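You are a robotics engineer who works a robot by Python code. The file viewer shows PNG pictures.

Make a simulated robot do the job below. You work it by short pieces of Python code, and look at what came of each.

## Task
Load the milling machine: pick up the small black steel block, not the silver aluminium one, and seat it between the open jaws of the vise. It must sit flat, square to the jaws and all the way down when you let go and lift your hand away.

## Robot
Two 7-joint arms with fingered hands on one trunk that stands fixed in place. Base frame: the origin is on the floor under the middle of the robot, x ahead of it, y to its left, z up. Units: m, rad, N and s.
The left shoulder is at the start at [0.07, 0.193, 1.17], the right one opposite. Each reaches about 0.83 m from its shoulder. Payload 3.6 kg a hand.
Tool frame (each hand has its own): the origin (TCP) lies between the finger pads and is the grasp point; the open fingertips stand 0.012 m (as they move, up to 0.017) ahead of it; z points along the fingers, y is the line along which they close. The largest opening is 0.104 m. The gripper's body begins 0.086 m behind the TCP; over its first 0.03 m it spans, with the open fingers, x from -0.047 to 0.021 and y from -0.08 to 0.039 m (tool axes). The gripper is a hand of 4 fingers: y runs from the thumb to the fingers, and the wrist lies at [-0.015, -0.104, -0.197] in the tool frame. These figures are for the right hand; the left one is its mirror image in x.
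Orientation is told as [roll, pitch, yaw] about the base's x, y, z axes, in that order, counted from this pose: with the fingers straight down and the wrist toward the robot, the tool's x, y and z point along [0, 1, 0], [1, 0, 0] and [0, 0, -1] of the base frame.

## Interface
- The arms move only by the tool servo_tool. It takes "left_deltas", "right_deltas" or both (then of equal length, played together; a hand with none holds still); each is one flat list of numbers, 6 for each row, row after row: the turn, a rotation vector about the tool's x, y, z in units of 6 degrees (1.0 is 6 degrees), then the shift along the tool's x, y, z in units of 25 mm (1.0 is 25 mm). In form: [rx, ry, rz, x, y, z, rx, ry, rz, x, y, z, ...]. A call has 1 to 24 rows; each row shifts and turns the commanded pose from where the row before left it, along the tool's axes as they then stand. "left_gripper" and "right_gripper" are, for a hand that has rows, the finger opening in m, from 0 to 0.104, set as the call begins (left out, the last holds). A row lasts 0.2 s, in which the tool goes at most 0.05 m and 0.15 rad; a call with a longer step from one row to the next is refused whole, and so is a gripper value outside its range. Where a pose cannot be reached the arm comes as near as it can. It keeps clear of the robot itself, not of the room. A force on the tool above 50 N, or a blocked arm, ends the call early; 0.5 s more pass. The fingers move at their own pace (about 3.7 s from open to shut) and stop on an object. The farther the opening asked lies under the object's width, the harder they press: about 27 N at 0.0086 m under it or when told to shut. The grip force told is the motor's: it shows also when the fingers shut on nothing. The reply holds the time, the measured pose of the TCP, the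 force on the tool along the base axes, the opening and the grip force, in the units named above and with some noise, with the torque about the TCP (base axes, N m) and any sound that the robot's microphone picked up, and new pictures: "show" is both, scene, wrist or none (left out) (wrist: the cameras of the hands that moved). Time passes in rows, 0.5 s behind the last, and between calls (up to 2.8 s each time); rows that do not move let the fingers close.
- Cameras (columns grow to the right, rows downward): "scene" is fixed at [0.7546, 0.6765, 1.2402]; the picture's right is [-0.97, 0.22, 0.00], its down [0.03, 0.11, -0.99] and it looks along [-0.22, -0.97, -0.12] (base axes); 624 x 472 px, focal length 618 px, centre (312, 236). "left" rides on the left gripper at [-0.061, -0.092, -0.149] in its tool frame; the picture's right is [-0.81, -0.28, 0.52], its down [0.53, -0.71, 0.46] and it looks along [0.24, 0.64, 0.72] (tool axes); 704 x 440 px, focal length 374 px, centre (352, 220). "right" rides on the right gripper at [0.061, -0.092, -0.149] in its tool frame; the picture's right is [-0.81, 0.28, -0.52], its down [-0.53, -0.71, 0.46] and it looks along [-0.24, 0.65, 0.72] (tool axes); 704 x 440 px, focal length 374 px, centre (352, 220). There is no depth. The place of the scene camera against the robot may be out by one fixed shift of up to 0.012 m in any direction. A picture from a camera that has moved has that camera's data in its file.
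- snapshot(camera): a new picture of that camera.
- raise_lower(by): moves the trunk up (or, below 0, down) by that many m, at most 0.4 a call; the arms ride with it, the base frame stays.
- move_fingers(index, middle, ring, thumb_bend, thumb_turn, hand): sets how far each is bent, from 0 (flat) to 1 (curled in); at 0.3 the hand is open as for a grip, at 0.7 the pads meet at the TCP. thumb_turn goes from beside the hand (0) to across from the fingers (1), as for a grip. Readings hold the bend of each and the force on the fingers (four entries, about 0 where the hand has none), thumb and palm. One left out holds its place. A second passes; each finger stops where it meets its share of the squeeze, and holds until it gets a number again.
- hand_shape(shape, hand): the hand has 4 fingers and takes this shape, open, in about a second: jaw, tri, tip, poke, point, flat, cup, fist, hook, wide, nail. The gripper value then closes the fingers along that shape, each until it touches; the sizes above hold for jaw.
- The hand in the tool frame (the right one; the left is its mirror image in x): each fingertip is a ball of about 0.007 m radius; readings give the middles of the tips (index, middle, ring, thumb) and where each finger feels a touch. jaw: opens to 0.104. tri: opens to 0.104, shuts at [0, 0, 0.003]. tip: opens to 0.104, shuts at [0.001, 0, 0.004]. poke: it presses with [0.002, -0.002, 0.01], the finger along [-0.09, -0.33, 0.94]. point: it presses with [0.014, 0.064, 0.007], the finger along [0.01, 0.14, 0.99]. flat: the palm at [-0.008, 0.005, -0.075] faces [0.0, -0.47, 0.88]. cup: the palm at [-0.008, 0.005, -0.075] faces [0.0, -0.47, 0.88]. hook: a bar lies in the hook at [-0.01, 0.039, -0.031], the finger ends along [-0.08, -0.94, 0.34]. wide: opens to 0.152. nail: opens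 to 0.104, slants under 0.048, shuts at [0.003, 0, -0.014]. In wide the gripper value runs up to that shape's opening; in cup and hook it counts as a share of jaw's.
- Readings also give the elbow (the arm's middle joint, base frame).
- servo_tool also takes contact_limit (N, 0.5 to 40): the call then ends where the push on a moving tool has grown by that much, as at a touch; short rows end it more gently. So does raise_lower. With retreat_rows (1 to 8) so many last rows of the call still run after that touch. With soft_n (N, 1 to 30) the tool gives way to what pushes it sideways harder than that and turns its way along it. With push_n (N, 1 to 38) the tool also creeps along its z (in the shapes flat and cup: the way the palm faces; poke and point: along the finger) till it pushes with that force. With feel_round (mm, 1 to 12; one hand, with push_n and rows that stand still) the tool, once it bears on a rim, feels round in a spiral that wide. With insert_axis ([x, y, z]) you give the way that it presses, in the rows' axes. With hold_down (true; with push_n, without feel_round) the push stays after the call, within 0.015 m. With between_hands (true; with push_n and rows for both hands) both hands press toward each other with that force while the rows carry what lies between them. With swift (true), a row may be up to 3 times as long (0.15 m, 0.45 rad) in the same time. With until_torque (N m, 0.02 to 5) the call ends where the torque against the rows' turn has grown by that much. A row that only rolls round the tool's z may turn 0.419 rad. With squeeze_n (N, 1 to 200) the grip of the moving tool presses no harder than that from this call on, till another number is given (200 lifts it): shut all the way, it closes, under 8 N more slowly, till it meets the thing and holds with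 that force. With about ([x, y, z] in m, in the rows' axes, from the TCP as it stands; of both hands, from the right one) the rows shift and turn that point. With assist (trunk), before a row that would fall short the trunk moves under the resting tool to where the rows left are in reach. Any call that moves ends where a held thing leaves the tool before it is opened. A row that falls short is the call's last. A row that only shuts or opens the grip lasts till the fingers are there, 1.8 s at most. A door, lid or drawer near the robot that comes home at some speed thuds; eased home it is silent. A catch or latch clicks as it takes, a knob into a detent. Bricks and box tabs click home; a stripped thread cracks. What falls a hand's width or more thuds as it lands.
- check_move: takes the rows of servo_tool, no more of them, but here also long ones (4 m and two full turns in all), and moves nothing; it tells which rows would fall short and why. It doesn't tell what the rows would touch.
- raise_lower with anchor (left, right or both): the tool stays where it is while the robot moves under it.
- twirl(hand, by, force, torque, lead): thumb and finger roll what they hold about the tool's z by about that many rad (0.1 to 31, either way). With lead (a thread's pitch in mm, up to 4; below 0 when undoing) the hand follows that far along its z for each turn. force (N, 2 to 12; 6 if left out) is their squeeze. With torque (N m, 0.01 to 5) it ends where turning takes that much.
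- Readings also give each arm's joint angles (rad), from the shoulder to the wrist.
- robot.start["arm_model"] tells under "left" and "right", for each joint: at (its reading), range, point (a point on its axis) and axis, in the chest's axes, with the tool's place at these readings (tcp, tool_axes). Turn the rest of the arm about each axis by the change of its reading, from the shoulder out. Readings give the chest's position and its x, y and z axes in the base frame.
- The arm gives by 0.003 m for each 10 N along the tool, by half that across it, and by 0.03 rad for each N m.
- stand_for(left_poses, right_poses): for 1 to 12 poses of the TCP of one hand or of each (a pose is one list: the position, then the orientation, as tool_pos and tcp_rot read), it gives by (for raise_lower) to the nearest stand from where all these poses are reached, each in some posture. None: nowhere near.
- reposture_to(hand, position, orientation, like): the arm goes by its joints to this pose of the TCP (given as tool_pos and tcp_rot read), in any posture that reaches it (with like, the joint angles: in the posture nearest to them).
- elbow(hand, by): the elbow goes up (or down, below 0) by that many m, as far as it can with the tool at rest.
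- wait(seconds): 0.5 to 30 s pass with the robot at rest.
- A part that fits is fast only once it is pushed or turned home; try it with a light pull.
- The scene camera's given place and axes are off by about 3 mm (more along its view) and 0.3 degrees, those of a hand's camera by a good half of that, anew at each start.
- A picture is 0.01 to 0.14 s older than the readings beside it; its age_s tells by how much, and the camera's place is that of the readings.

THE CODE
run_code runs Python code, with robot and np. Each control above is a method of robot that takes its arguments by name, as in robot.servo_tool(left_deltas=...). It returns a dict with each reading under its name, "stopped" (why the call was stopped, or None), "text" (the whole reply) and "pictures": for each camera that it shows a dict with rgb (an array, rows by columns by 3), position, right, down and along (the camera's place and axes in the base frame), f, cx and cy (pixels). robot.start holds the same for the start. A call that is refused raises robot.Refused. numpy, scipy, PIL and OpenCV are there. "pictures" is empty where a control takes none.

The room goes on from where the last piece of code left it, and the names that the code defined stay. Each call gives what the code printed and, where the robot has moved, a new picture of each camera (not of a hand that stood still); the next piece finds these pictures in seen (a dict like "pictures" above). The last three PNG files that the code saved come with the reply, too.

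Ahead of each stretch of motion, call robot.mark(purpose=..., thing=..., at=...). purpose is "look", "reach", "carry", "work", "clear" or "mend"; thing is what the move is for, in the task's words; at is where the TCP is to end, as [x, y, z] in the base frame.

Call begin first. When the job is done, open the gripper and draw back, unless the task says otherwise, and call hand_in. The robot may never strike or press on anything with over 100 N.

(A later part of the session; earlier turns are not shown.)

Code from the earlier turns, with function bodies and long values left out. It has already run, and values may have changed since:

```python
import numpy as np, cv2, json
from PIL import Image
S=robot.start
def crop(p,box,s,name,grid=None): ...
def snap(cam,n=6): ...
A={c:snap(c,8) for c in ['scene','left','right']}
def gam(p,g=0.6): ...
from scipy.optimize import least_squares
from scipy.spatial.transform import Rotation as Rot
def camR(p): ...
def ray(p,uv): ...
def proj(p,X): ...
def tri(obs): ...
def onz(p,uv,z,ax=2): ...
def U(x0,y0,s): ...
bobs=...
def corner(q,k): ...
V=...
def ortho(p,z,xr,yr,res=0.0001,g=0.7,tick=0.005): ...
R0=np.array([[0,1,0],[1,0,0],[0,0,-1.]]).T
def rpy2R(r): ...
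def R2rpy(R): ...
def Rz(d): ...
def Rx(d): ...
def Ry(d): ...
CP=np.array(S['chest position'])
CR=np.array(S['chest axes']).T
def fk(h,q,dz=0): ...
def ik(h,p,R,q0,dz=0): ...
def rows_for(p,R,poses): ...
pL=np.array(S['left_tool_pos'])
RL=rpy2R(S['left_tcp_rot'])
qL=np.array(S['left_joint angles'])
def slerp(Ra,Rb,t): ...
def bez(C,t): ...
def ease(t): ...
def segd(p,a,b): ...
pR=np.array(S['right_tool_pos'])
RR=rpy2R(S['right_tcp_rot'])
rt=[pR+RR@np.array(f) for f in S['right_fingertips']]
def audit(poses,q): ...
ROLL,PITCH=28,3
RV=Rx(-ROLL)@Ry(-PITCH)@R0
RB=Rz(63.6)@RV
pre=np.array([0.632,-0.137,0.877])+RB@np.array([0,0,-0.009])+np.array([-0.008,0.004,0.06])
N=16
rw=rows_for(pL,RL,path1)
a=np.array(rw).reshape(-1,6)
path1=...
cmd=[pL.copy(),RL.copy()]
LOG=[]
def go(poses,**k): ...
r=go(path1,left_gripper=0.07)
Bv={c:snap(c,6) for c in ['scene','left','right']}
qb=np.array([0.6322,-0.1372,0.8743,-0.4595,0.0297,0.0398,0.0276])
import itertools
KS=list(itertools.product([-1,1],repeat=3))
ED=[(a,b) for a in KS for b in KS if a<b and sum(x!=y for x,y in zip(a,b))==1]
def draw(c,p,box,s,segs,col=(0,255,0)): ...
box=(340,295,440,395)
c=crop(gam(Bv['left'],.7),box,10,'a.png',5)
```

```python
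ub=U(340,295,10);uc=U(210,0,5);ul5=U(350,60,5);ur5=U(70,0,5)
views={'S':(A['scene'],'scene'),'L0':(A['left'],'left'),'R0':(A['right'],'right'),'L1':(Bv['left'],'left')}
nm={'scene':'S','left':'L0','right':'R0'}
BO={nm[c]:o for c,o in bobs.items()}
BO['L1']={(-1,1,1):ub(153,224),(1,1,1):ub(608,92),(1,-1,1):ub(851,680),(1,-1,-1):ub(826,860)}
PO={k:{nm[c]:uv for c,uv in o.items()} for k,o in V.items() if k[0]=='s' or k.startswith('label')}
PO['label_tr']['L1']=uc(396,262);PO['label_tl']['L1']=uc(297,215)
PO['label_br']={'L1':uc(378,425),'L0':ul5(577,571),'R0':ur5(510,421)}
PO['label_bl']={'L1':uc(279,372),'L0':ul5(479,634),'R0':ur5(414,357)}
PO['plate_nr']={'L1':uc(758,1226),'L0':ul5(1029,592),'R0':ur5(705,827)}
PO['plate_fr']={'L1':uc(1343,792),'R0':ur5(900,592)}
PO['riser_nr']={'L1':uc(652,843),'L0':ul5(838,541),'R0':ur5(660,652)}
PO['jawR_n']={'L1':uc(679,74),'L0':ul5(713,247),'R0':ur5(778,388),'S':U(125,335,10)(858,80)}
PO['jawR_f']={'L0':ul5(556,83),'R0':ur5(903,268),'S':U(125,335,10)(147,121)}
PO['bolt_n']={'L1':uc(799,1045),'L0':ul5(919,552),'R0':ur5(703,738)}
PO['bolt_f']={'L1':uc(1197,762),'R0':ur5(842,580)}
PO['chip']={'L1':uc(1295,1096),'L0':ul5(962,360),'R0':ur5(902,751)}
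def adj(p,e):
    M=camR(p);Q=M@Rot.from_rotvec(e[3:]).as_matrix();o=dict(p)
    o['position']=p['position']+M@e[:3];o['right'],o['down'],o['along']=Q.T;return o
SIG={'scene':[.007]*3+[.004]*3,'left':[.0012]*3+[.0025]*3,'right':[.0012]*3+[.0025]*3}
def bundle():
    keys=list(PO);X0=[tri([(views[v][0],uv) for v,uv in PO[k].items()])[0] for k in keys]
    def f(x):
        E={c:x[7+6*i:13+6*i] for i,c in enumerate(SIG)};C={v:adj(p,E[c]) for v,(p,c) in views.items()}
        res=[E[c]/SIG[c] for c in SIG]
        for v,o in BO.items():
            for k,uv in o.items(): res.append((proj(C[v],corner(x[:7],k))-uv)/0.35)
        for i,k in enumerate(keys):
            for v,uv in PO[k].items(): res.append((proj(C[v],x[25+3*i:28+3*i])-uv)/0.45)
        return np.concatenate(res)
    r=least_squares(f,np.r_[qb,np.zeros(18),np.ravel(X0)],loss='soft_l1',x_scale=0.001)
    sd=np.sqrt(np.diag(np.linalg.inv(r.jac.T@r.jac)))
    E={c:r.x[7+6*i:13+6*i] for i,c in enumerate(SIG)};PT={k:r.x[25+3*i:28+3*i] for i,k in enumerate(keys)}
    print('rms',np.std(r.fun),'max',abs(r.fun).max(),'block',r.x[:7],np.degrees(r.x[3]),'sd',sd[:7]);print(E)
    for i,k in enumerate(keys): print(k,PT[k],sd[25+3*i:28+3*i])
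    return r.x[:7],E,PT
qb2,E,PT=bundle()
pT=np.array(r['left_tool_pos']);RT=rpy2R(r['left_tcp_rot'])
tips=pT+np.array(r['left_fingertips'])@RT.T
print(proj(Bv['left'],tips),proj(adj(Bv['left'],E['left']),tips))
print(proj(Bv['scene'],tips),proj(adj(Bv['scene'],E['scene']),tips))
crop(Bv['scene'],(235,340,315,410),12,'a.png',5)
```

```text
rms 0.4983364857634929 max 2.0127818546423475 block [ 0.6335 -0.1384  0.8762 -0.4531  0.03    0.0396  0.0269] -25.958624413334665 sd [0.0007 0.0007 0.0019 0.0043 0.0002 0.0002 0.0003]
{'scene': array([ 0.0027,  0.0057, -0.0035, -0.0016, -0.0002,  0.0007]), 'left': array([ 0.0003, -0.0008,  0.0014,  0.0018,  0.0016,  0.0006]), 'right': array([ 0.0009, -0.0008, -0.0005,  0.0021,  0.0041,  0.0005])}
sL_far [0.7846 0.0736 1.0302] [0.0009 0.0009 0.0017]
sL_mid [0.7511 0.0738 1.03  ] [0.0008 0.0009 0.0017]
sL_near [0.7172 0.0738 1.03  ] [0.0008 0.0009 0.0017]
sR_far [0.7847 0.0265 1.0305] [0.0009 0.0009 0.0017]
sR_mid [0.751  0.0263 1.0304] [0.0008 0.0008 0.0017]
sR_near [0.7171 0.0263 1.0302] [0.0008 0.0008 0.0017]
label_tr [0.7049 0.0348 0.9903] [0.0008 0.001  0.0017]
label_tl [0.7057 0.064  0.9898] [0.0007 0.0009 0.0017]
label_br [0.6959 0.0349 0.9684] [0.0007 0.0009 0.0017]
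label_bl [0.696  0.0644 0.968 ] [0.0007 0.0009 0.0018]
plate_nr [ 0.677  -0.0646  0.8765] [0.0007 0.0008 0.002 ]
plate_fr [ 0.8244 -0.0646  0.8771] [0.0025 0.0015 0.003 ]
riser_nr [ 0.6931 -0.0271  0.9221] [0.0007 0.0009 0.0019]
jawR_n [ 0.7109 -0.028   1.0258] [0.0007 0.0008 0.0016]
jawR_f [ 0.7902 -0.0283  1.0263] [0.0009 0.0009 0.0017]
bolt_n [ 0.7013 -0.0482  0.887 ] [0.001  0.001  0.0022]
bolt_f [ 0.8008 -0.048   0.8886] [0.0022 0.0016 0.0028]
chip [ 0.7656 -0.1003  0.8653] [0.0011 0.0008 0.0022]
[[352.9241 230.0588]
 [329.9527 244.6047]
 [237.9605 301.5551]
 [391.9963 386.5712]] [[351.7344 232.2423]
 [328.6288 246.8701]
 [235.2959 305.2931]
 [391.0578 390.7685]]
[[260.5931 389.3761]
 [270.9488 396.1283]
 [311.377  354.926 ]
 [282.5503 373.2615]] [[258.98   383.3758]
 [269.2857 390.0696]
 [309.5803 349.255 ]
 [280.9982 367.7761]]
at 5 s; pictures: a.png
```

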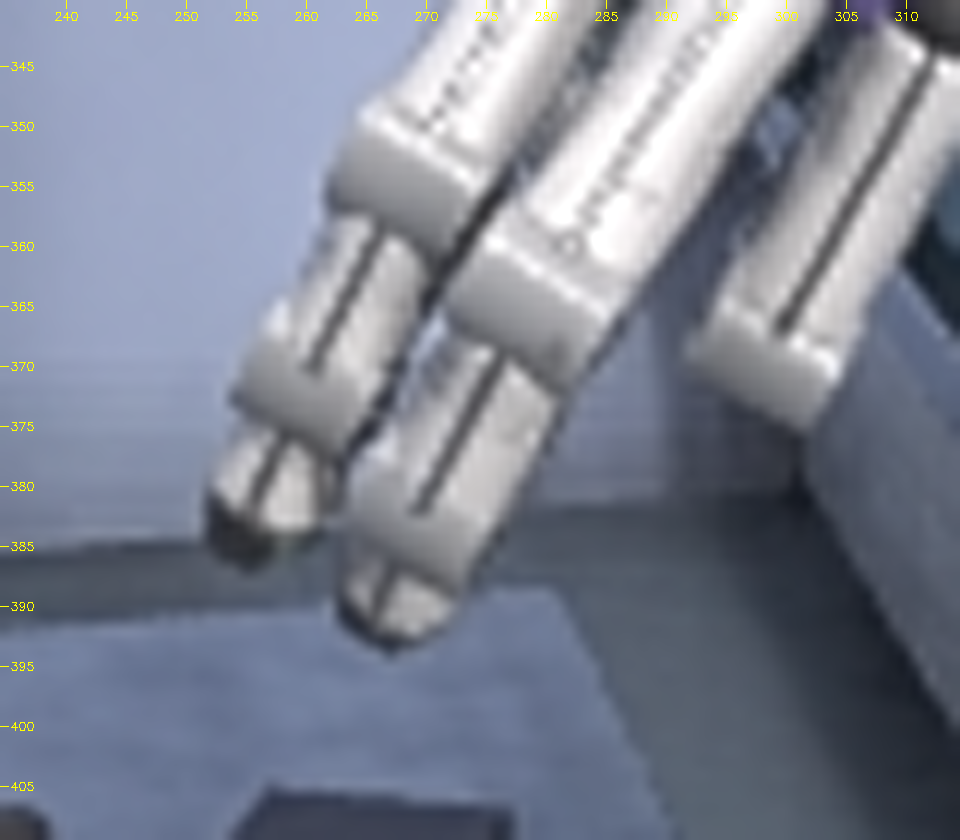

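```python
s=robot.snapshot(camera='left');print(s['text'],s.keys())
for p,P,Q in [(A['left'],pL,RL),(Bv['left'],pT,RT),(Bv['left'],cmd[0],cmd[1])]:
    print(Q.T@(p['position']-P),(Q.T@camR(p)).T.ravel())
CP0,CR0=CP.copy(),CR.copy()
CP=np.array(r['chest position']);CR=np.array(r['chest axes']).T
P,Q,_=fk('left',r['left_joint angles']);print(P,pT,Q.T@(Bv['left']['position']-P))
nomc=np.array([-0.061,-0.092,-0.149])
print('tcp from cam',Bv['left']['position']-RT@nomc, A['left']['position']-RL@nomc)
def tipsdraw(p,P,Q,ft,box,s):
    c=crop(gam(p,.7),box,s,None,10)
    for t in P+np.array(ft)@Q.T:
        u=(proj(p,t)-box[:2])*s;d=(t-p['position'])@p['along']
        cv2.circle(c,(int(u[0]),int(u[1])),int(0.007*p['f']/d*s),(0,255,0),1)
    return c
Image.fromarray(np.hstack([tipsdraw(A['left'],pL,RL,S['left_fingertips'],(280,160,440,440),4),tipsdraw(Bv['left'],pT,RT,r['left_fingertips'],(280,160,440,440),4)])).save('a.png')
```

```text
taken dict_keys(['stopped', 'text', 'taken', 'pictures'])
[-0.0594 -0.0905 -0.1508] [-0.8097 -0.2763  0.5177  0.5337 -0.7135  0.454   0.2439  0.6439  0.7252]
[-0.0613 -0.0894 -0.1505] [-0.8105 -0.2751  0.5171  0.5331 -0.7123  0.4566  0.2428  0.6457  0.724 ]
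[-0.061  -0.0913 -0.1499] [-0.8109 -0.275   0.5166  0.5319 -0.7145  0.4545  0.2441  0.6433  0.7256]
[ 0.6202 -0.1317  0.9451] [ 0.619  -0.1336  0.9439] [-0.0606 -0.0914 -0.1498]
tcp from cam [ 0.6196 -0.1311  0.9454] [0.4741 0.1303 1.2188]
at 5 s; pictures: a.png
```

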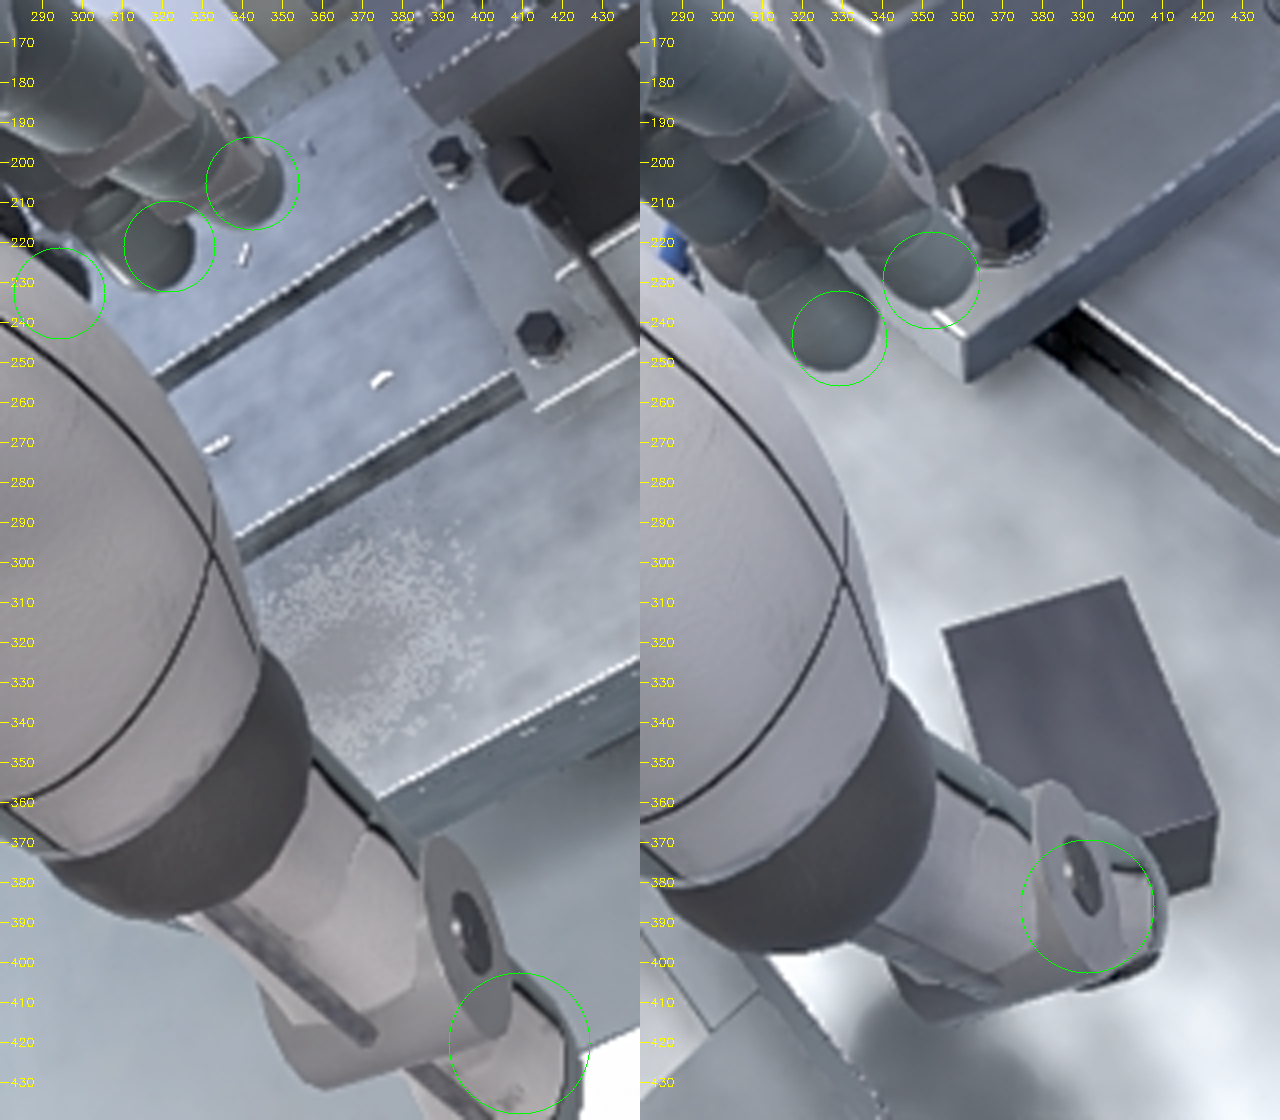

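```python
BIAS=np.array([0.001,0.0019,0.001])
YAW=64.0
RB=Rz(YAW)@RV
G=np.array([0.6333,-0.1381,0.878])-RB@np.array([0.0002,0,0.004])
p0,Q0=cmd[0].copy(),cmd[1].copy()
robot.mark(purpose='reach',thing='small black steel block',at=G.tolist())
path=[(bez([p0,G+[0,0,0.025],G],ease(i/6)),slerp(Q0,RB,min(1,i/4))) for i in range(1,7)]
r=go(path)
```

```text
t: 6.3
left_tool_pos: [0.6312, -0.1377, 0.8803]
left_tcp_rot: [-0.49, -0.046, 1.144]
left_ft_force: [0.6, -0.1, 0.5]
left_moment: [0.0, -0.01, 0.0]
left_width: 0.0719
left_gripper_force: 0.1
left_shape: tri
left_bend: [0.43, 0.43, 0.95, 0.42, 0.99]
left_finger forces: [0.0, 0.0, 0.0, 0.0, 0.0, 0.1]
left_fingertips: [[-0.0078, 0.0417, 0.0041], [0.0084, 0.0421, 0.0043], [0.0255, -0.0073, -0.0552], [0.0002, -0.0428, 0.003]]
left_joint angles: [1.796, -0.403, -1.639, 0.674, 0.572, -1.559, 2.477]
left_elbow: [0.3362, 0.0428, 1.0975]
left joints allow a turn about the tool's z of: [3.316, 0.0]
trunk travel left (down, up): [-0.403, 0.133]
chest position: [0.0523, -0.0009, 1.1799]
chest axes: [[0.8826, 0.0, -0.47], [0.0, 1.0, -0.0001], [0.47, 0.0001, 0.8826]]
stopped None poserr [-0.0005 -0.0002 -0.0013] roterr deg [-0.0294 -0.0331  0.135 ]
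at 6 s; pictures: scene, left
```

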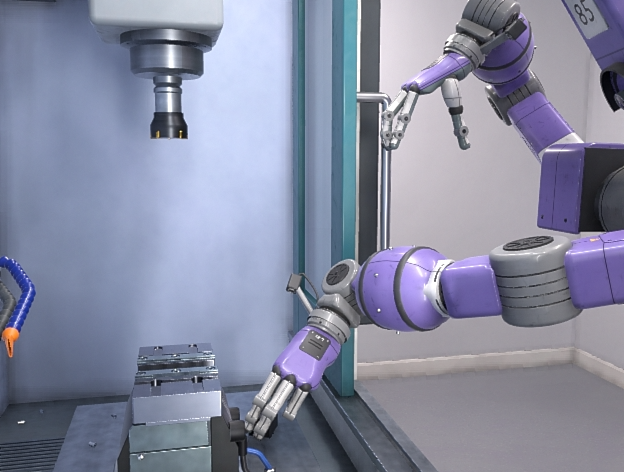

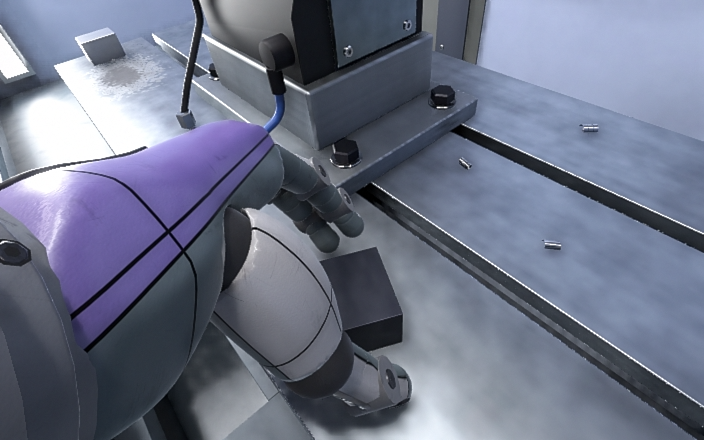

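```python
Cv={c:snap(c,6) for c in ['scene','left']}
pT=np.array(r['left_tool_pos'])+BIAS;RT=rpy2R(r['left_tcp_rot'])
print(RT.T@(Cv['left']['position']-pT))
tips=pT+np.array(r['left_fingertips'])@RT.T
print((tips-qb2[:3])@Rz(np.degrees(qb2[3])))
box=(305,235,420,360)
c=crop(gam(Cv['left'],.7),box,9,'a.png',5)
Image.fromarray(draw(c,adj(Cv['left'],E['left']),box,9,[(corner(qb2,a),corner(qb2,b)) for a,b in ED])).save('b.png')
crop(gam(Cv['scene']),(230,385,310,455),12,'c.png',5)
print(proj(adj(Cv['scene'],E['scene']),tips))
```

```text
[-0.0625 -0.0915 -0.1489]
[[ 0.0055  0.0436  0.0071]
 [-0.0088  0.044  -0.0007]
 [-0.0505 -0.0085  0.0415]
 [ 0.0001 -0.0408  0.0004]]
[[249.63   429.0657]
 [259.8449 435.8333]
 [300.0149 393.3877]
 [271.8373 409.5847]]
at 6 s; pictures: a.png, b.png, c.png
```

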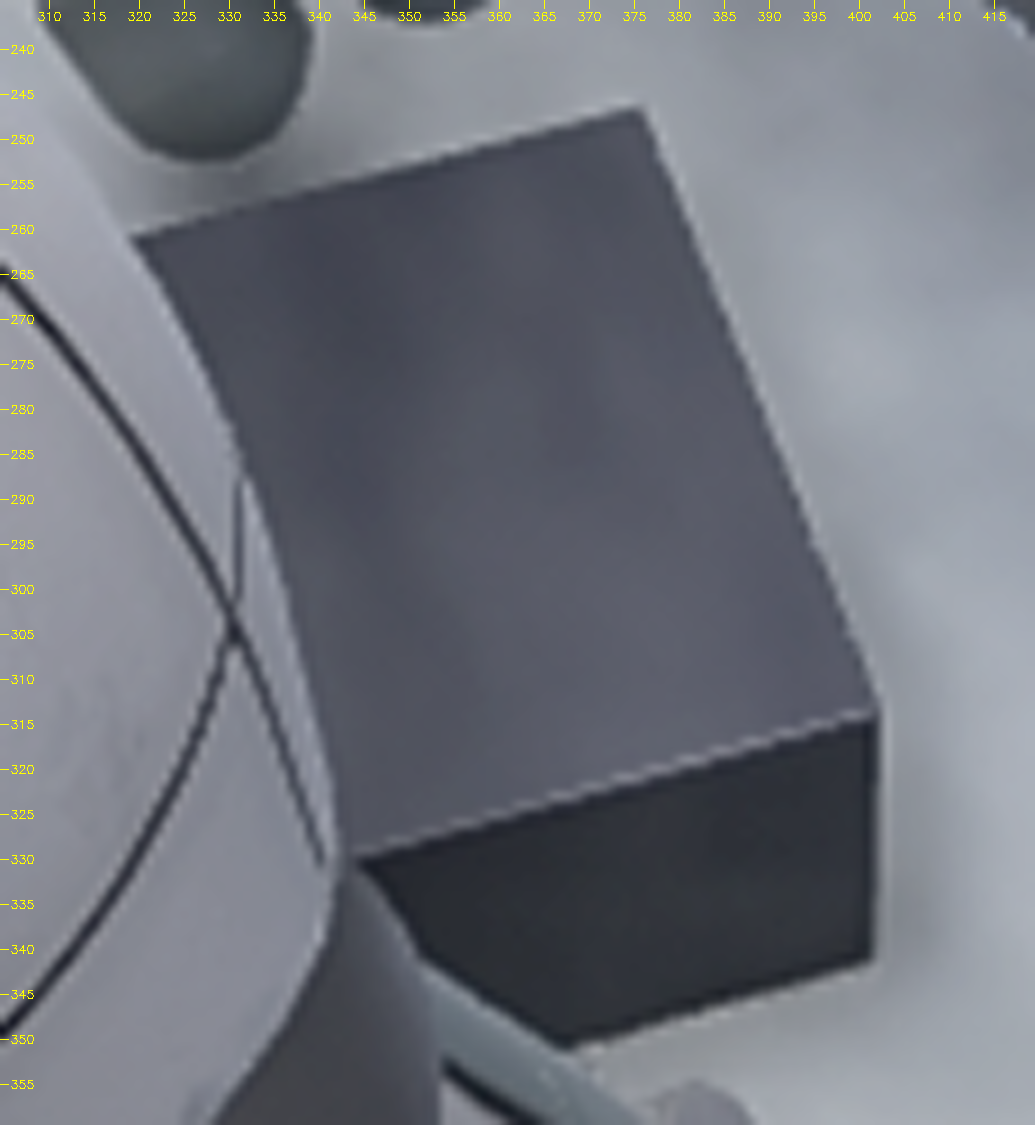

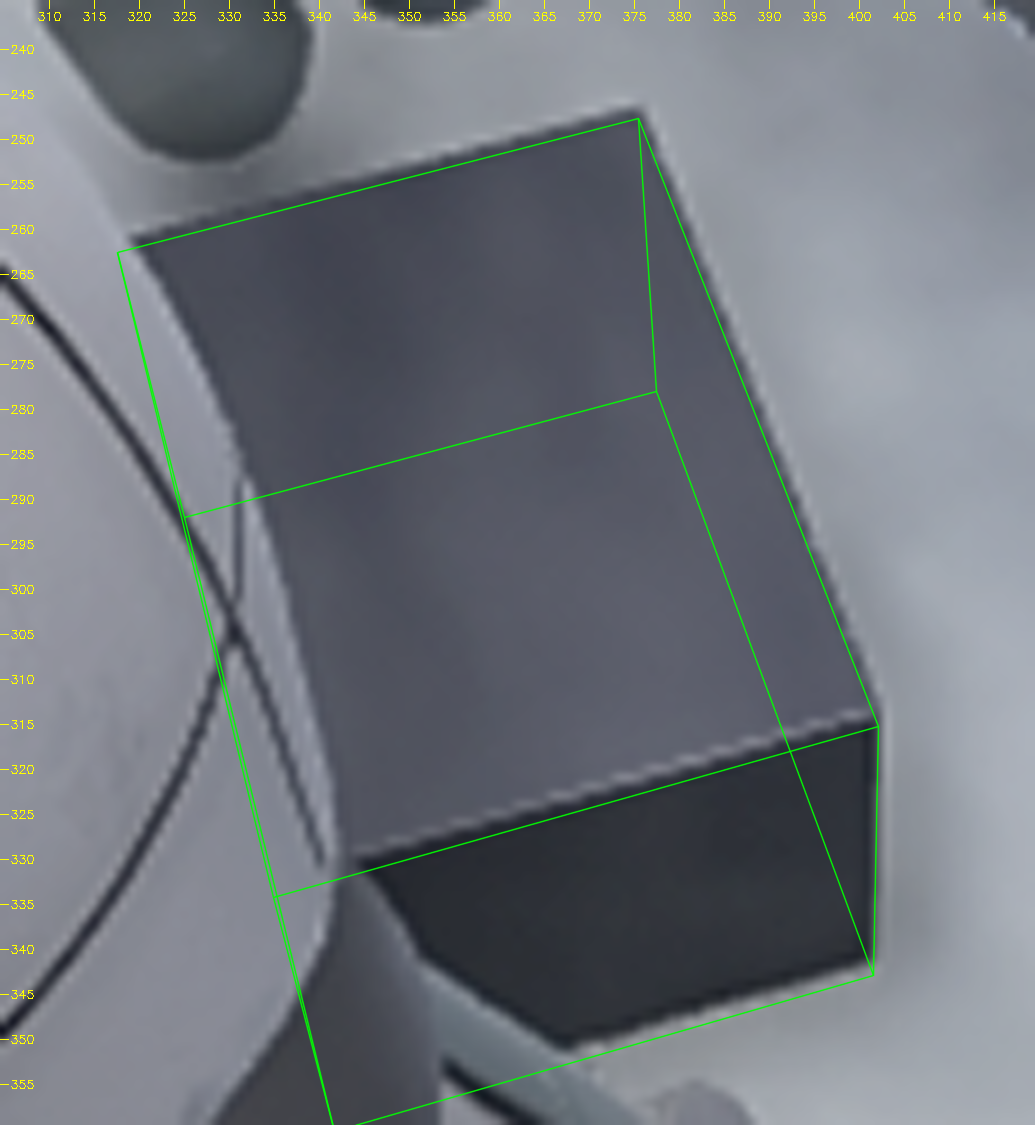

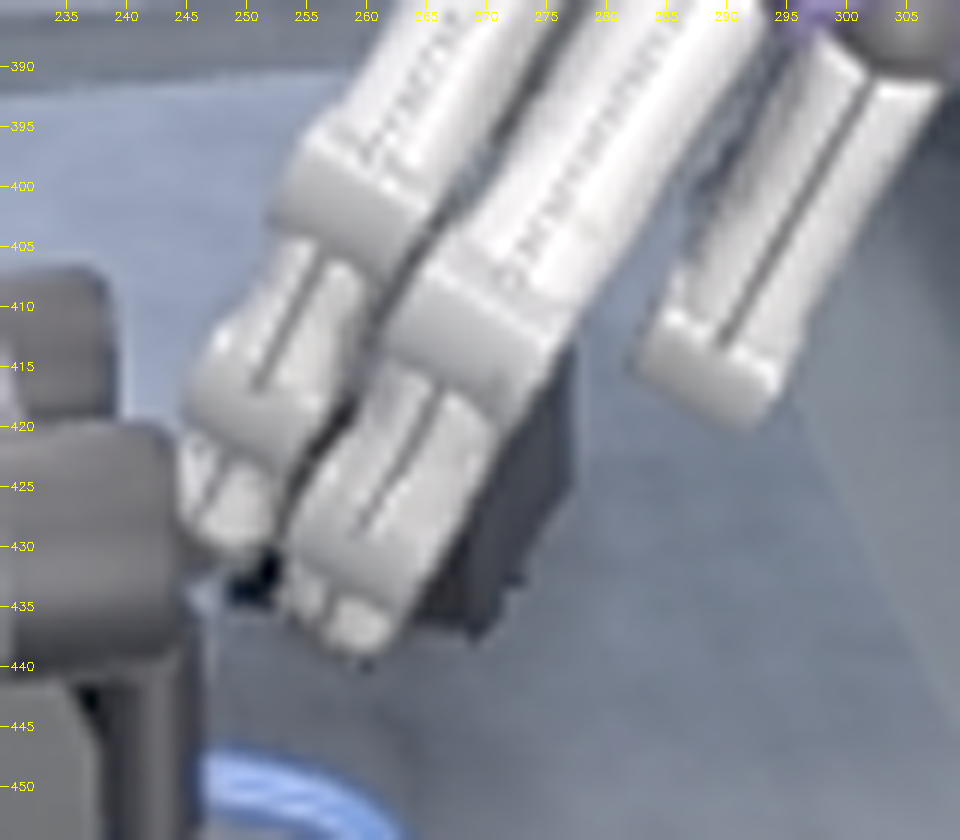

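```python
G2=G+np.array([0,-0.0005,-0.0015])
r=go([(G2,RB)]*8,left_gripper=0.0,squeeze_n=16)
Dv={c:snap(c,6) for c in ['scene','left']}
c=crop(gam(Dv['left'],.7),box,9,None,5)
Image.fromarray(draw(c,adj(Dv['left'],E['left']),box,9,[(corner(qb2,a),corner(qb2,b)) for a,b in ED])).save('b.png')
crop(gam(Dv['scene']),(230,385,310,455),12,'c.png',5)
```

```text
t: 8.3
left_tool_pos: [0.6321, -0.1378, 0.8789]
left_tcp_rot: [-0.49, -0.046, 1.144]
left_ft_force: [0.0, -0.3, -0.4]
left_mean force: [-0.06, 0.19, -0.05]
left_moment: [0.01, 0.03, 0.0]
left_width: 0.0345
left_gripper_force: 15.6
left_shape: tri
left_bend: [0.58, 0.58, 0.97, 0.55, 1.0]
left_finger forces: [7.1, 6.9, 0.1, 0.1, 13.8, 0.0]
left_fingertips: [[-0.0095, 0.0236, 0.0042], [0.0087, 0.0227, 0.0039], [0.0256, -0.0066, -0.0577], [-0.0001, -0.0274, 0.0031]]
left_touch: [[-0.0087, 0.0185, 0.0032], [0.0086, 0.0184, 0.0042], -, [-0.0004, -0.0224, 0.0027]]
left_joint angles: [1.794, -0.405, -1.641, 0.668, 0.571, -1.555, 2.477]
left_elbow: [0.3328, 0.0421, 1.0942]
left joints allow a turn about the tool's z of: [3.316, 0.0]
trunk travel left (down, up): [-0.403, 0.133]
chest position: [0.0524, -0.001, 1.1799]
chest axes: [[0.8826, 0.0, -0.4701], [0.0, 1.0, 0.0], [0.4701, 0.0, 0.8826]]
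stopped None poserr [ 0.0004  0.0002 -0.0012] roterr deg [-0.0294 -0.0331  0.135 ]
at 8 s; pictures: scene, left, b.png, c.png
```

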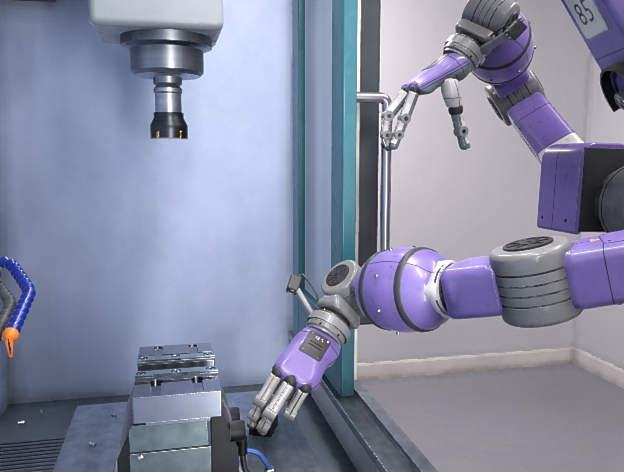

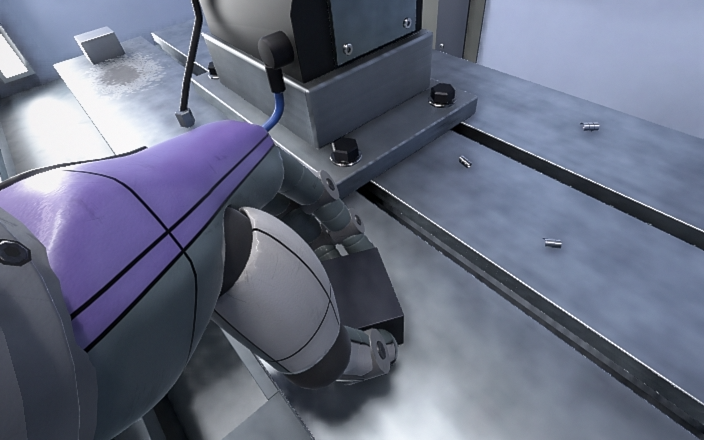

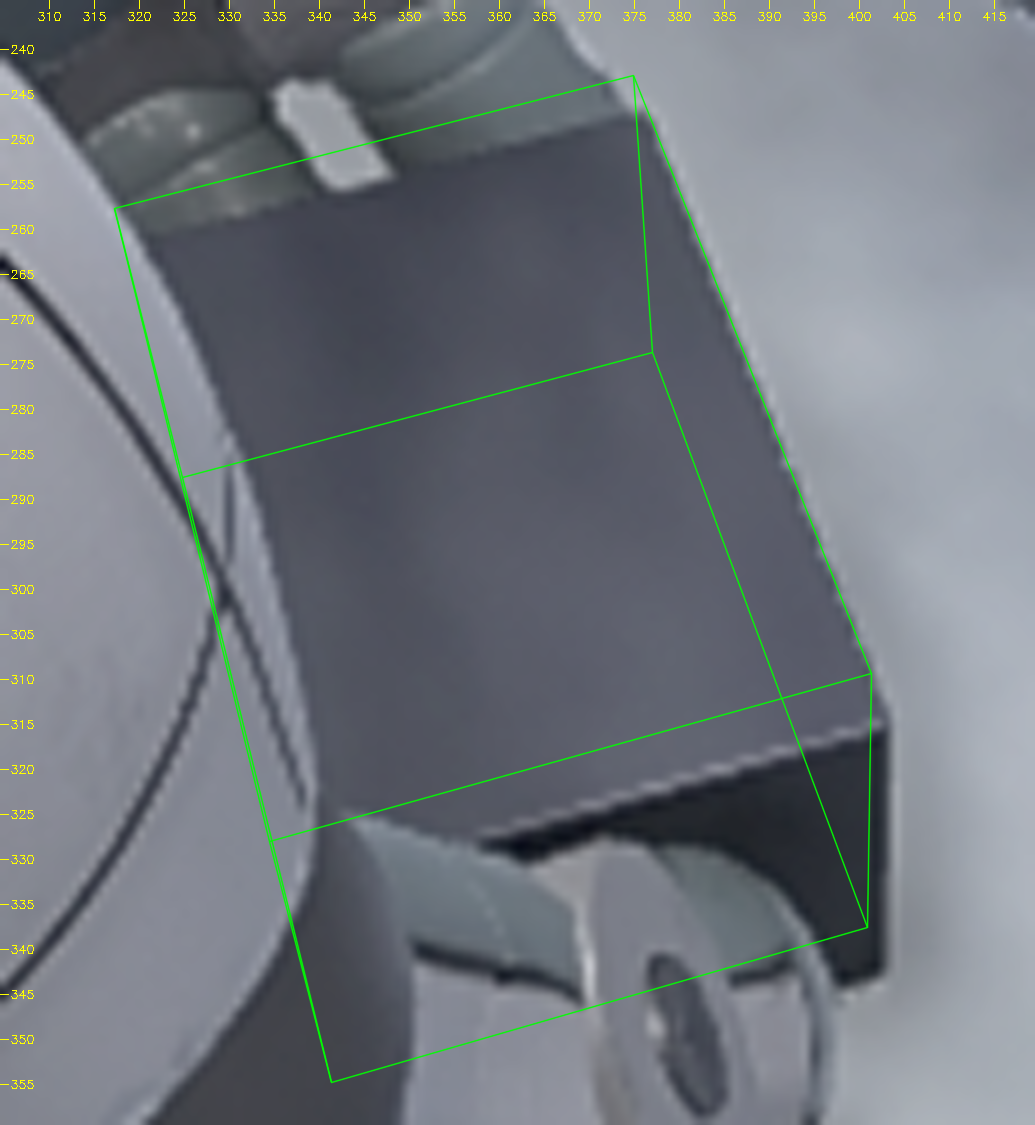

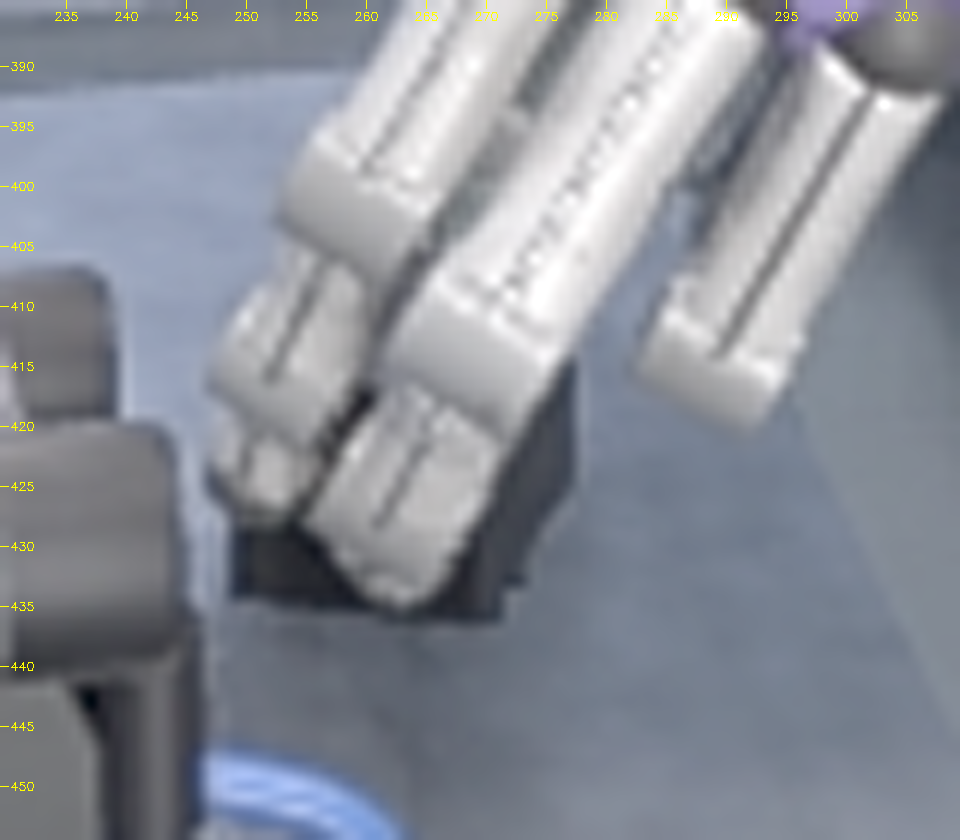

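```python
H=np.array([0.753,0.052,1.068])
N=20
path2=[(bez([G2,G2+[-0.004,0.004,0.08],[0.60,-0.04,1.10],[0.72,0.052,1.125],H],ease(i/N)),slerp(RB,RV,ease(np.clip((i-1)/(N-3),0,1)))) for i in range(1,N+1)]
q=audit(path2,np.array(r['left_joint angles']))
lo,hi=np.array([0.68,-0.03,0.86]),np.array([0.82,0.13,1.032])
print([round(float(np.linalg.norm(np.maximum(0,np.maximum(lo-P,P-hi)))),3) for P,Q in path2])
rw=rows_for(cmd[0],cmd[1],path2);a=np.array(rw).reshape(-1,6)
print(np.linalg.norm(a[:,:3],axis=1)*np.radians(6),np.linalg.norm(a[:,3:],axis=1)*.025)
print(robot.check_move(left_deltas=rw)['text'])
```

```text
[ 0.631 -0.137  0.89 ] [ 1.81 -0.38 -1.63  0.72  0.58 -1.58  2.48] err 0.0000 0.000 wrist [ 0.488 -0.195  1.052] elb [0.34 0.05 1.1 ] dR 0.212
[ 0.63  -0.135  0.902] [ 1.83 -0.33 -1.62  0.83  0.59 -1.61  2.47] err 0.0000 0.000 wrist [ 0.485 -0.187  1.064] elb [0.35 0.06 1.11] dR 0.203
[ 0.629 -0.131  0.917] [ 1.86 -0.26 -1.61  0.95  0.6  -1.63  2.45] err 0.0000 0.000 wrist [ 0.482 -0.176  1.079] elb [0.36 0.08 1.11] dR 0.191
[ 0.628 -0.124  0.935] [ 1.9  -0.19 -1.6   1.08  0.61 -1.64  2.43] err 0.0000 0.000 wrist [ 0.478 -0.161  1.097] elb [0.37 0.1  1.12] dR 0.177
[ 0.628 -0.116  0.954] [ 1.93 -0.11 -1.58  1.2   0.63 -1.65  2.38] err 0.0000 0.000 wrist [ 0.476 -0.142  1.117] elb [0.37 0.13 1.13] dR 0.165
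[ 0.628 -0.104  0.976] [ 1.97 -0.03 -1.56  1.3   0.65 -1.63  2.33] err 0.0000 0.000 wrist [ 0.475 -0.12   1.138] elb [0.38 0.15 1.14] dR 0.158
[ 0.63  -0.091  0.997] [ 2.    0.05 -1.53  1.4   0.68 -1.61  2.26] err 0.0000 0.000 wrist [ 0.476 -0.095  1.159] elb [0.38 0.18 1.15] dR 0.159
[ 0.634 -0.075  1.018] [ 2.03  0.13 -1.51  1.47  0.71 -1.56  2.17] err 0.0000 0.000 wrist [ 0.48  -0.067  1.18 ] elb [0.38 0.21 1.16] dR 0.170
[ 0.64  -0.058  1.038] [ 2.06  0.21 -1.48  1.51  0.75 -1.5   2.07] err 0.0000 0.000 wrist [ 0.487 -0.038  1.2  ] elb [0.38 0.23 1.17] dR 0.191
[ 0.648 -0.041  1.056] [ 2.08  0.29 -1.45  1.52  0.8  -1.42  1.95] err 0.0000 0.000 wrist [ 0.498 -0.008  1.218] elb [0.38 0.25 1.18] dR 0.217
[ 0.659 -0.023  1.07 ] [ 2.09  0.35 -1.42  1.51  0.86 -1.34  1.81] err 0.0000 0.000 wrist [0.512 0.022 1.232] elb [0.37 0.27 1.19] dR 0.247
[ 0.671 -0.007  1.081] [ 2.1   0.39 -1.4   1.47  0.92 -1.26  1.66] err 0.0000 0.000 wrist [0.528 0.05  1.243] elb [0.37 0.29 1.19] dR 0.278
[0.685 0.008 1.089] [ 2.1   0.42 -1.37  1.4   0.99 -1.18  1.5 ] err 0.0000 0.000 wrist [0.546 0.076 1.251] elb [0.37 0.29 1.19] dR 0.309
[0.699 0.021 1.093] [ 2.09  0.43 -1.35  1.32  1.07 -1.12  1.33] err 0.0000 0.000 wrist [0.565 0.098 1.255] elb [0.37 0.3  1.19] dR 0.337
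[0.712 0.032 1.093] [ 2.08  0.42 -1.32  1.22  1.15 -1.07  1.16] err 0.0000 0.000 wrist [0.583 0.118 1.255] elb [0.37 0.3  1.19] dR 0.362
[0.724 0.041 1.091] [ 2.07  0.41 -1.29  1.11  1.22 -1.03  1.  ] err 0.0000 0.000 wrist [0.601 0.133 1.253] elb [0.37 0.29 1.18] dR 0.383
[0.734 0.046 1.086] [ 2.06  0.38 -1.27  1.01  1.29 -1.01  0.85] err 0.0000 0.000 wrist [0.616 0.145 1.248] elb [0.37 0.28 1.18] dR 0.400
[0.743 0.05  1.081] [ 2.05  0.35 -1.25  0.92  1.34 -0.99  0.73] err 0.0000 0.000 wrist [0.628 0.153 1.243] elb [0.37 0.27 1.18] dR 0.413
[0.749 0.052 1.074] [ 2.04  0.33 -1.24  0.87  1.35 -0.98  0.69] err 0.0000 0.000 wrist [0.634 0.155 1.236] elb [0.37 0.27 1.18] dR 0.418
[0.753 0.052 1.068] [ 2.04  0.31 -1.24  0.83  1.35 -0.97  0.66] err 0.0000 0.000 wrist [0.638 0.155 1.23 ] elb [0.38 0.26 1.17] dR 0.422
[0.118, 0.116, 0.113, 0.108, 0.1, 0.091, 0.079, 0.065, 0.049, 0.041, 0.044, 0.05, 0.057, 0.061, 0.061, 0.059, 0.054, 0.049, 0.042, 0.036]
[0.     0.0384 0.0487 0.0575 0.065  0.0712 0.0759 0.0793 0.0814 0.0821 0.0814 0.0793 0.0759 0.0712 0.065  0.0575 0.0487 0.0384 0.     0.    ] [0.0095 0.0126 0.0157 0.0188 0.0216 0.0239 0.0256 0.0265 0.0267 0.0262 0.0251 0.0235 0.0216 0.0194 0.0171 0.0149 0.0127 0.0108 0.0091 0.0074]
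every row is in reach
left fingertips at the last pose, as now bent (base frame): [[0.777, 0.043, 1.069], [0.777, 0.059, 1.061], [0.744, 0.101, 1.107], [0.727, 0.05, 1.064]]
at 8 s; pictures: scene
```

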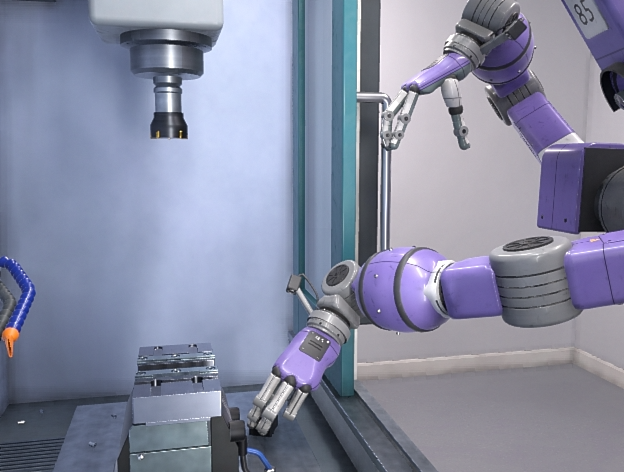

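```python
robot.mark(purpose='carry',thing='small black steel block',at=[0.753,0.052,1.043])
r=go(path2)
Ev={c:snap(c,6) for c in ['scene','left','right']}
crop(gam(Ev['left'],.7),(290,200,480,410),6,'a.png',10)
crop(gam(Ev['scene'],.7),(125,310,235,400),10,'b.png',5)
crop(gam(Ev['right'],.7),(145,0,245,75),12,'c.png',5)
```

```text
t: 10.9
left_tool_pos: [0.6592, -0.0233, 1.0714]
left_tcp_rot: [-0.486, -0.051, 0.459]
left_ft_force: [0.3, -1.3, 0.4]
left_moment: [-0.05, 0.01, -0.01]
left_width: 0.0132
left_gripper_force: 0.0
left_shape: tri
left_bend: [0.65, 0.66, 0.95, 0.64, 1.0]
left_finger forces: [0.1, 0.1, 0.1, 0.0, 0.1, 0.0]
left_fingertips: [[-0.0084, 0.0133, 0.0031], [0.0091, 0.0127, 0.0034], [0.0248, -0.0077, -0.0561], [-0.0005, -0.0153, 0.0028]]
left_joint angles: [2.098, 0.346, -1.428, 1.508, 0.859, -1.342, 1.808]
left_elbow: [0.3736, 0.2715, 1.1859]
left joints allow a turn about the tool's z of: [1.047, -1.222]
trunk travel left (down, up): [-0.404, 0.132]
chest position: [0.0517, -0.0003, 1.1799]
chest axes: [[0.8835, -0.0003, -0.4685], [0.0001, 1.0, -0.0005], [0.4685, 0.0004, 0.8835]]
heard: thud
stopped in row 12 (left hand): the held thing left the tool; the commanded pose is now the measured one
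stopped stopped in row 12 (left hand): the held thing left the tool; the commanded pose is now the measured one poserr [-0.0938 -0.0753  0.0034] roterr deg [ 0.2486 -0.2226 24.8984]
at 11 s; pictures: scene, left, a.png, b.png, c.png
```

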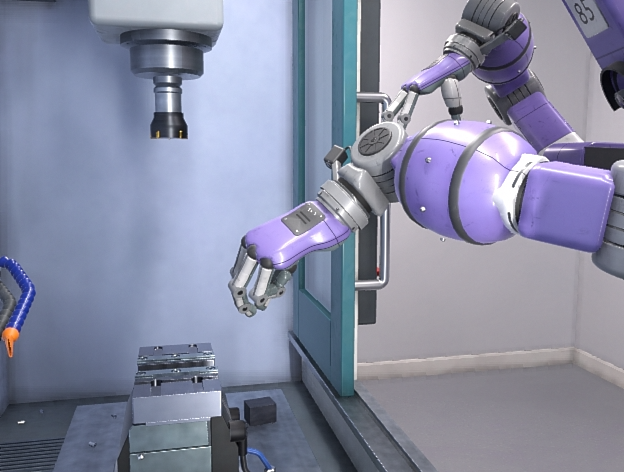

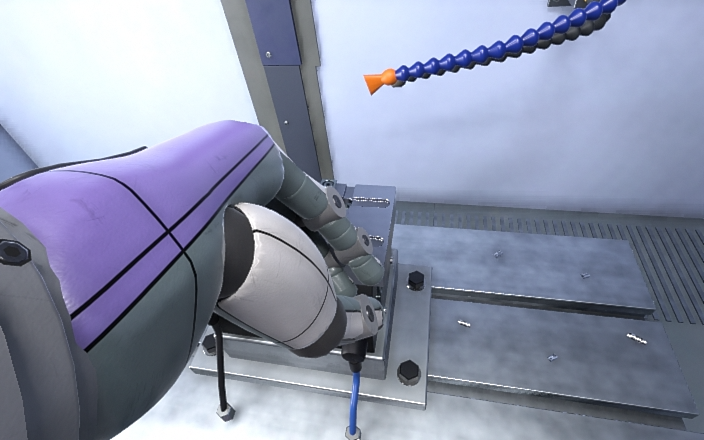

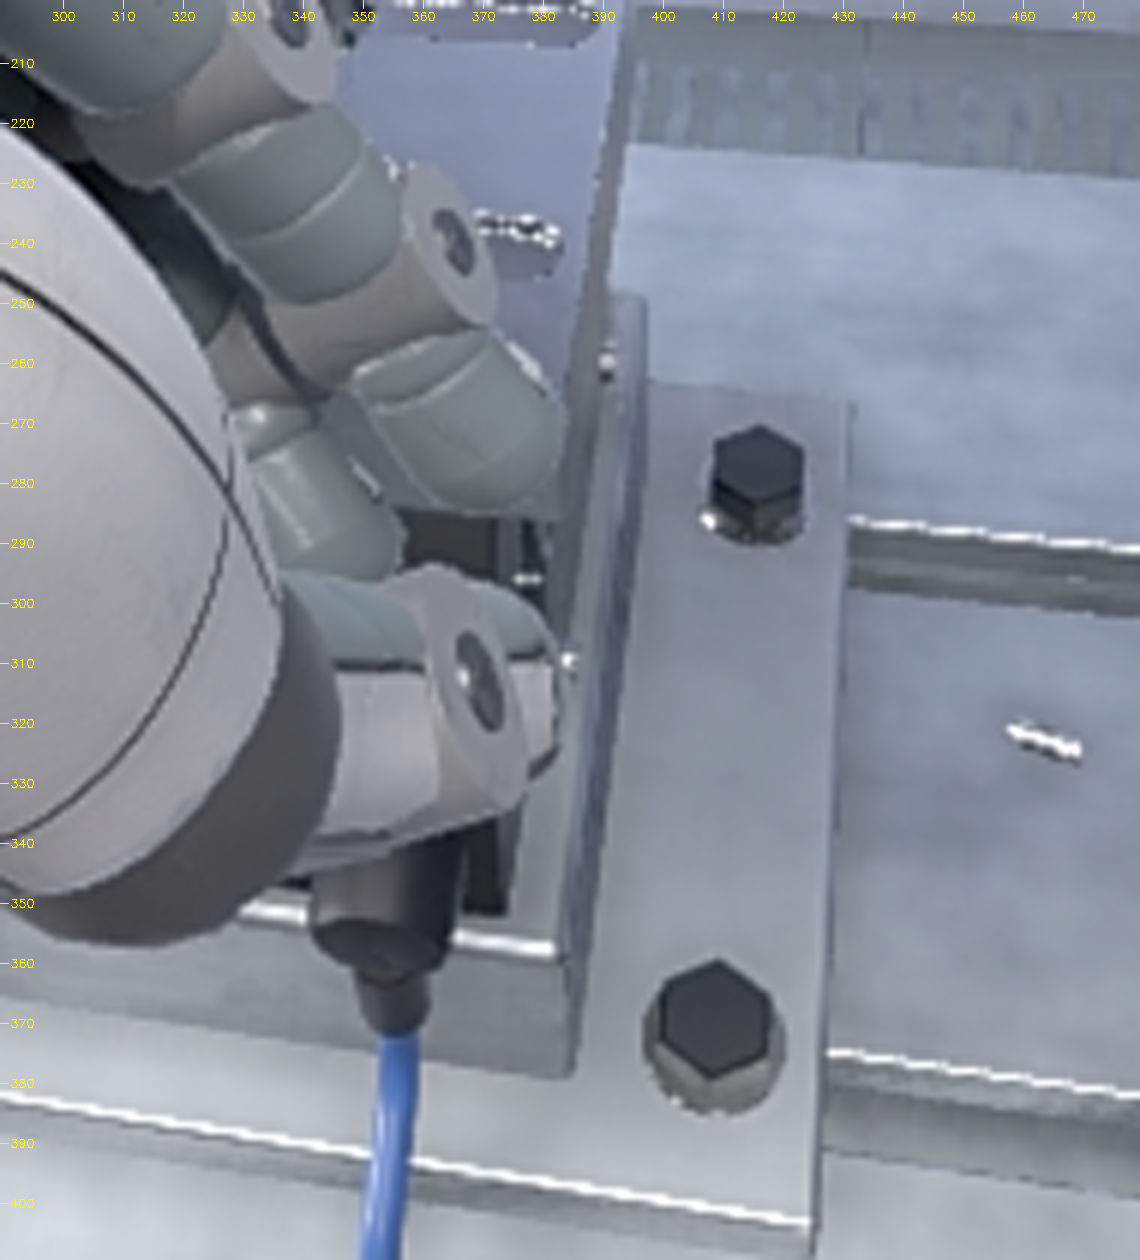

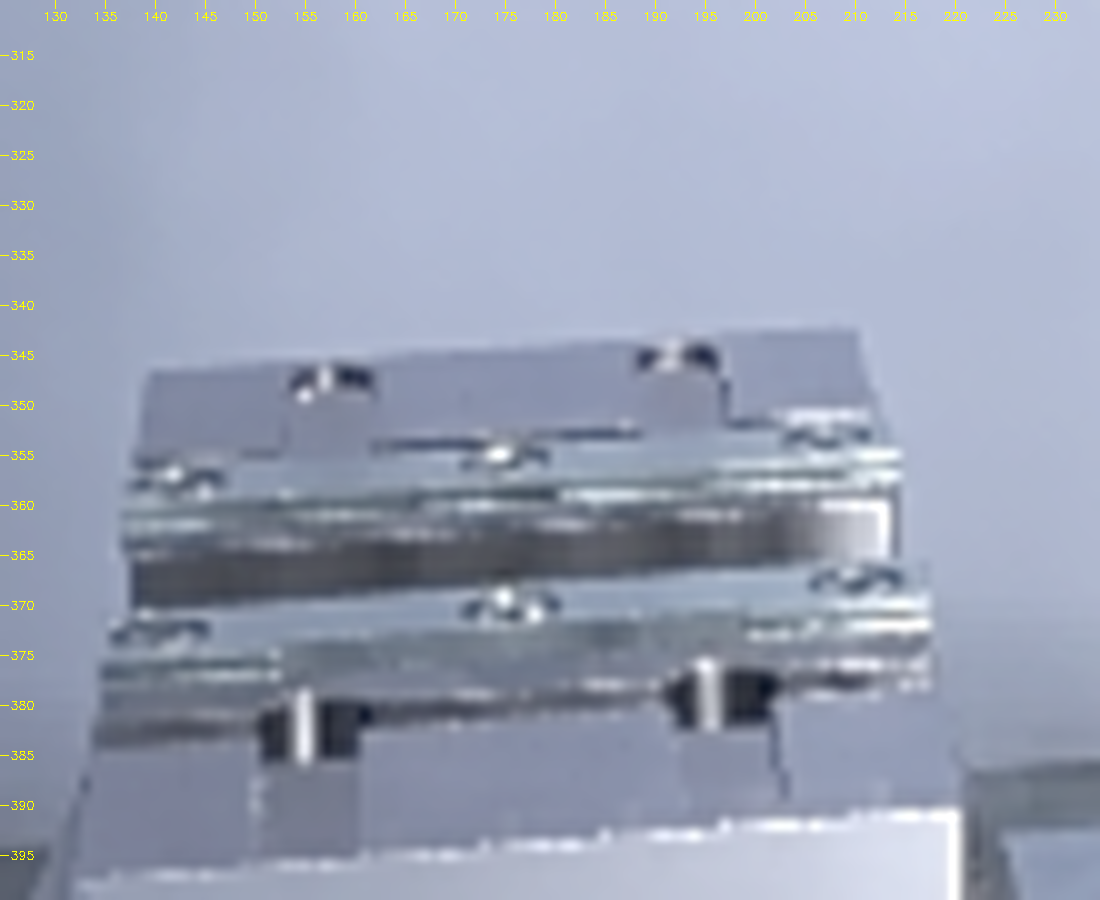

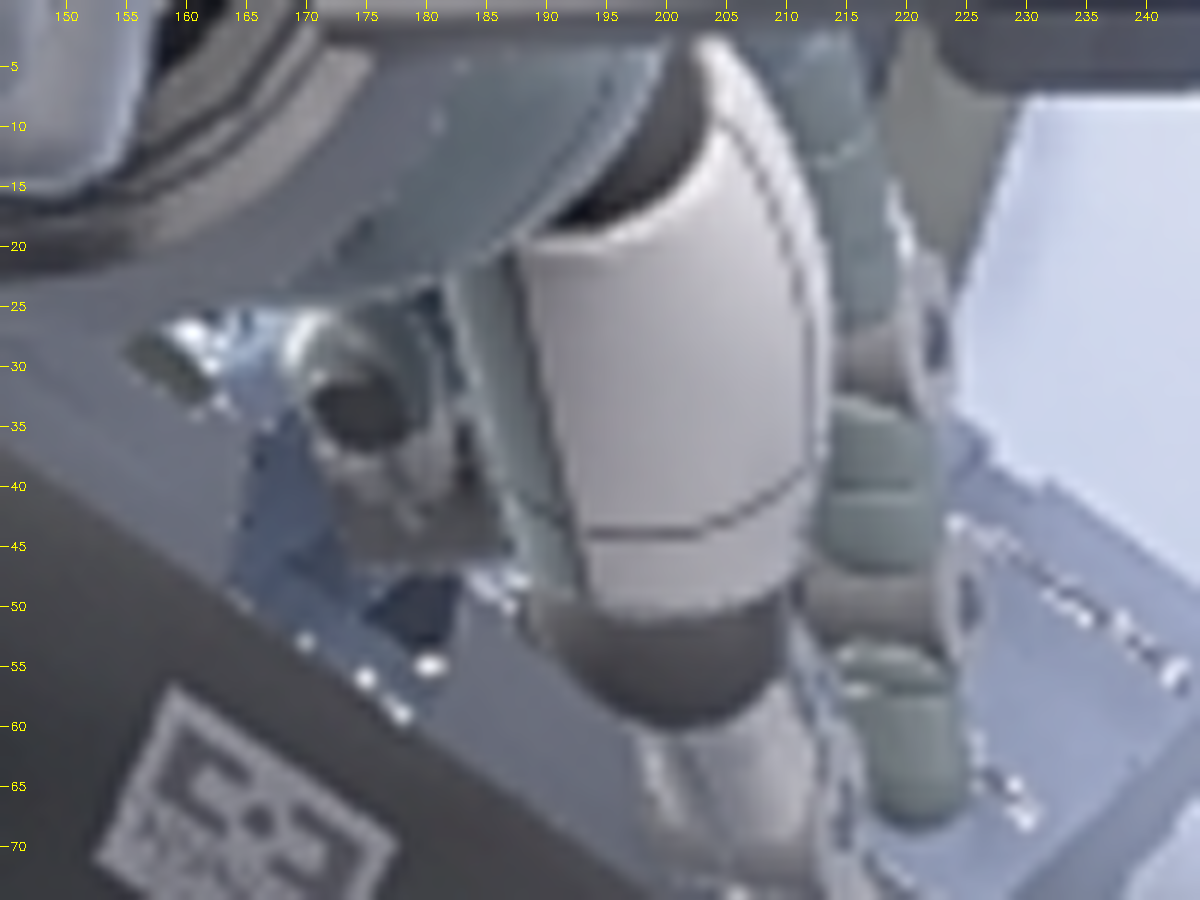

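```python
crop(Ev['right'],(0,0,704,440),2,'a.png',50)
crop(gam(Ev['scene']),(232,385,292,440),16,'b.png',5)
crop(gam(Ev['right']),(225,190,295,255),15,'c.png',5)
```

```text
at 11 s; pictures: a.png, b.png, c.png
```

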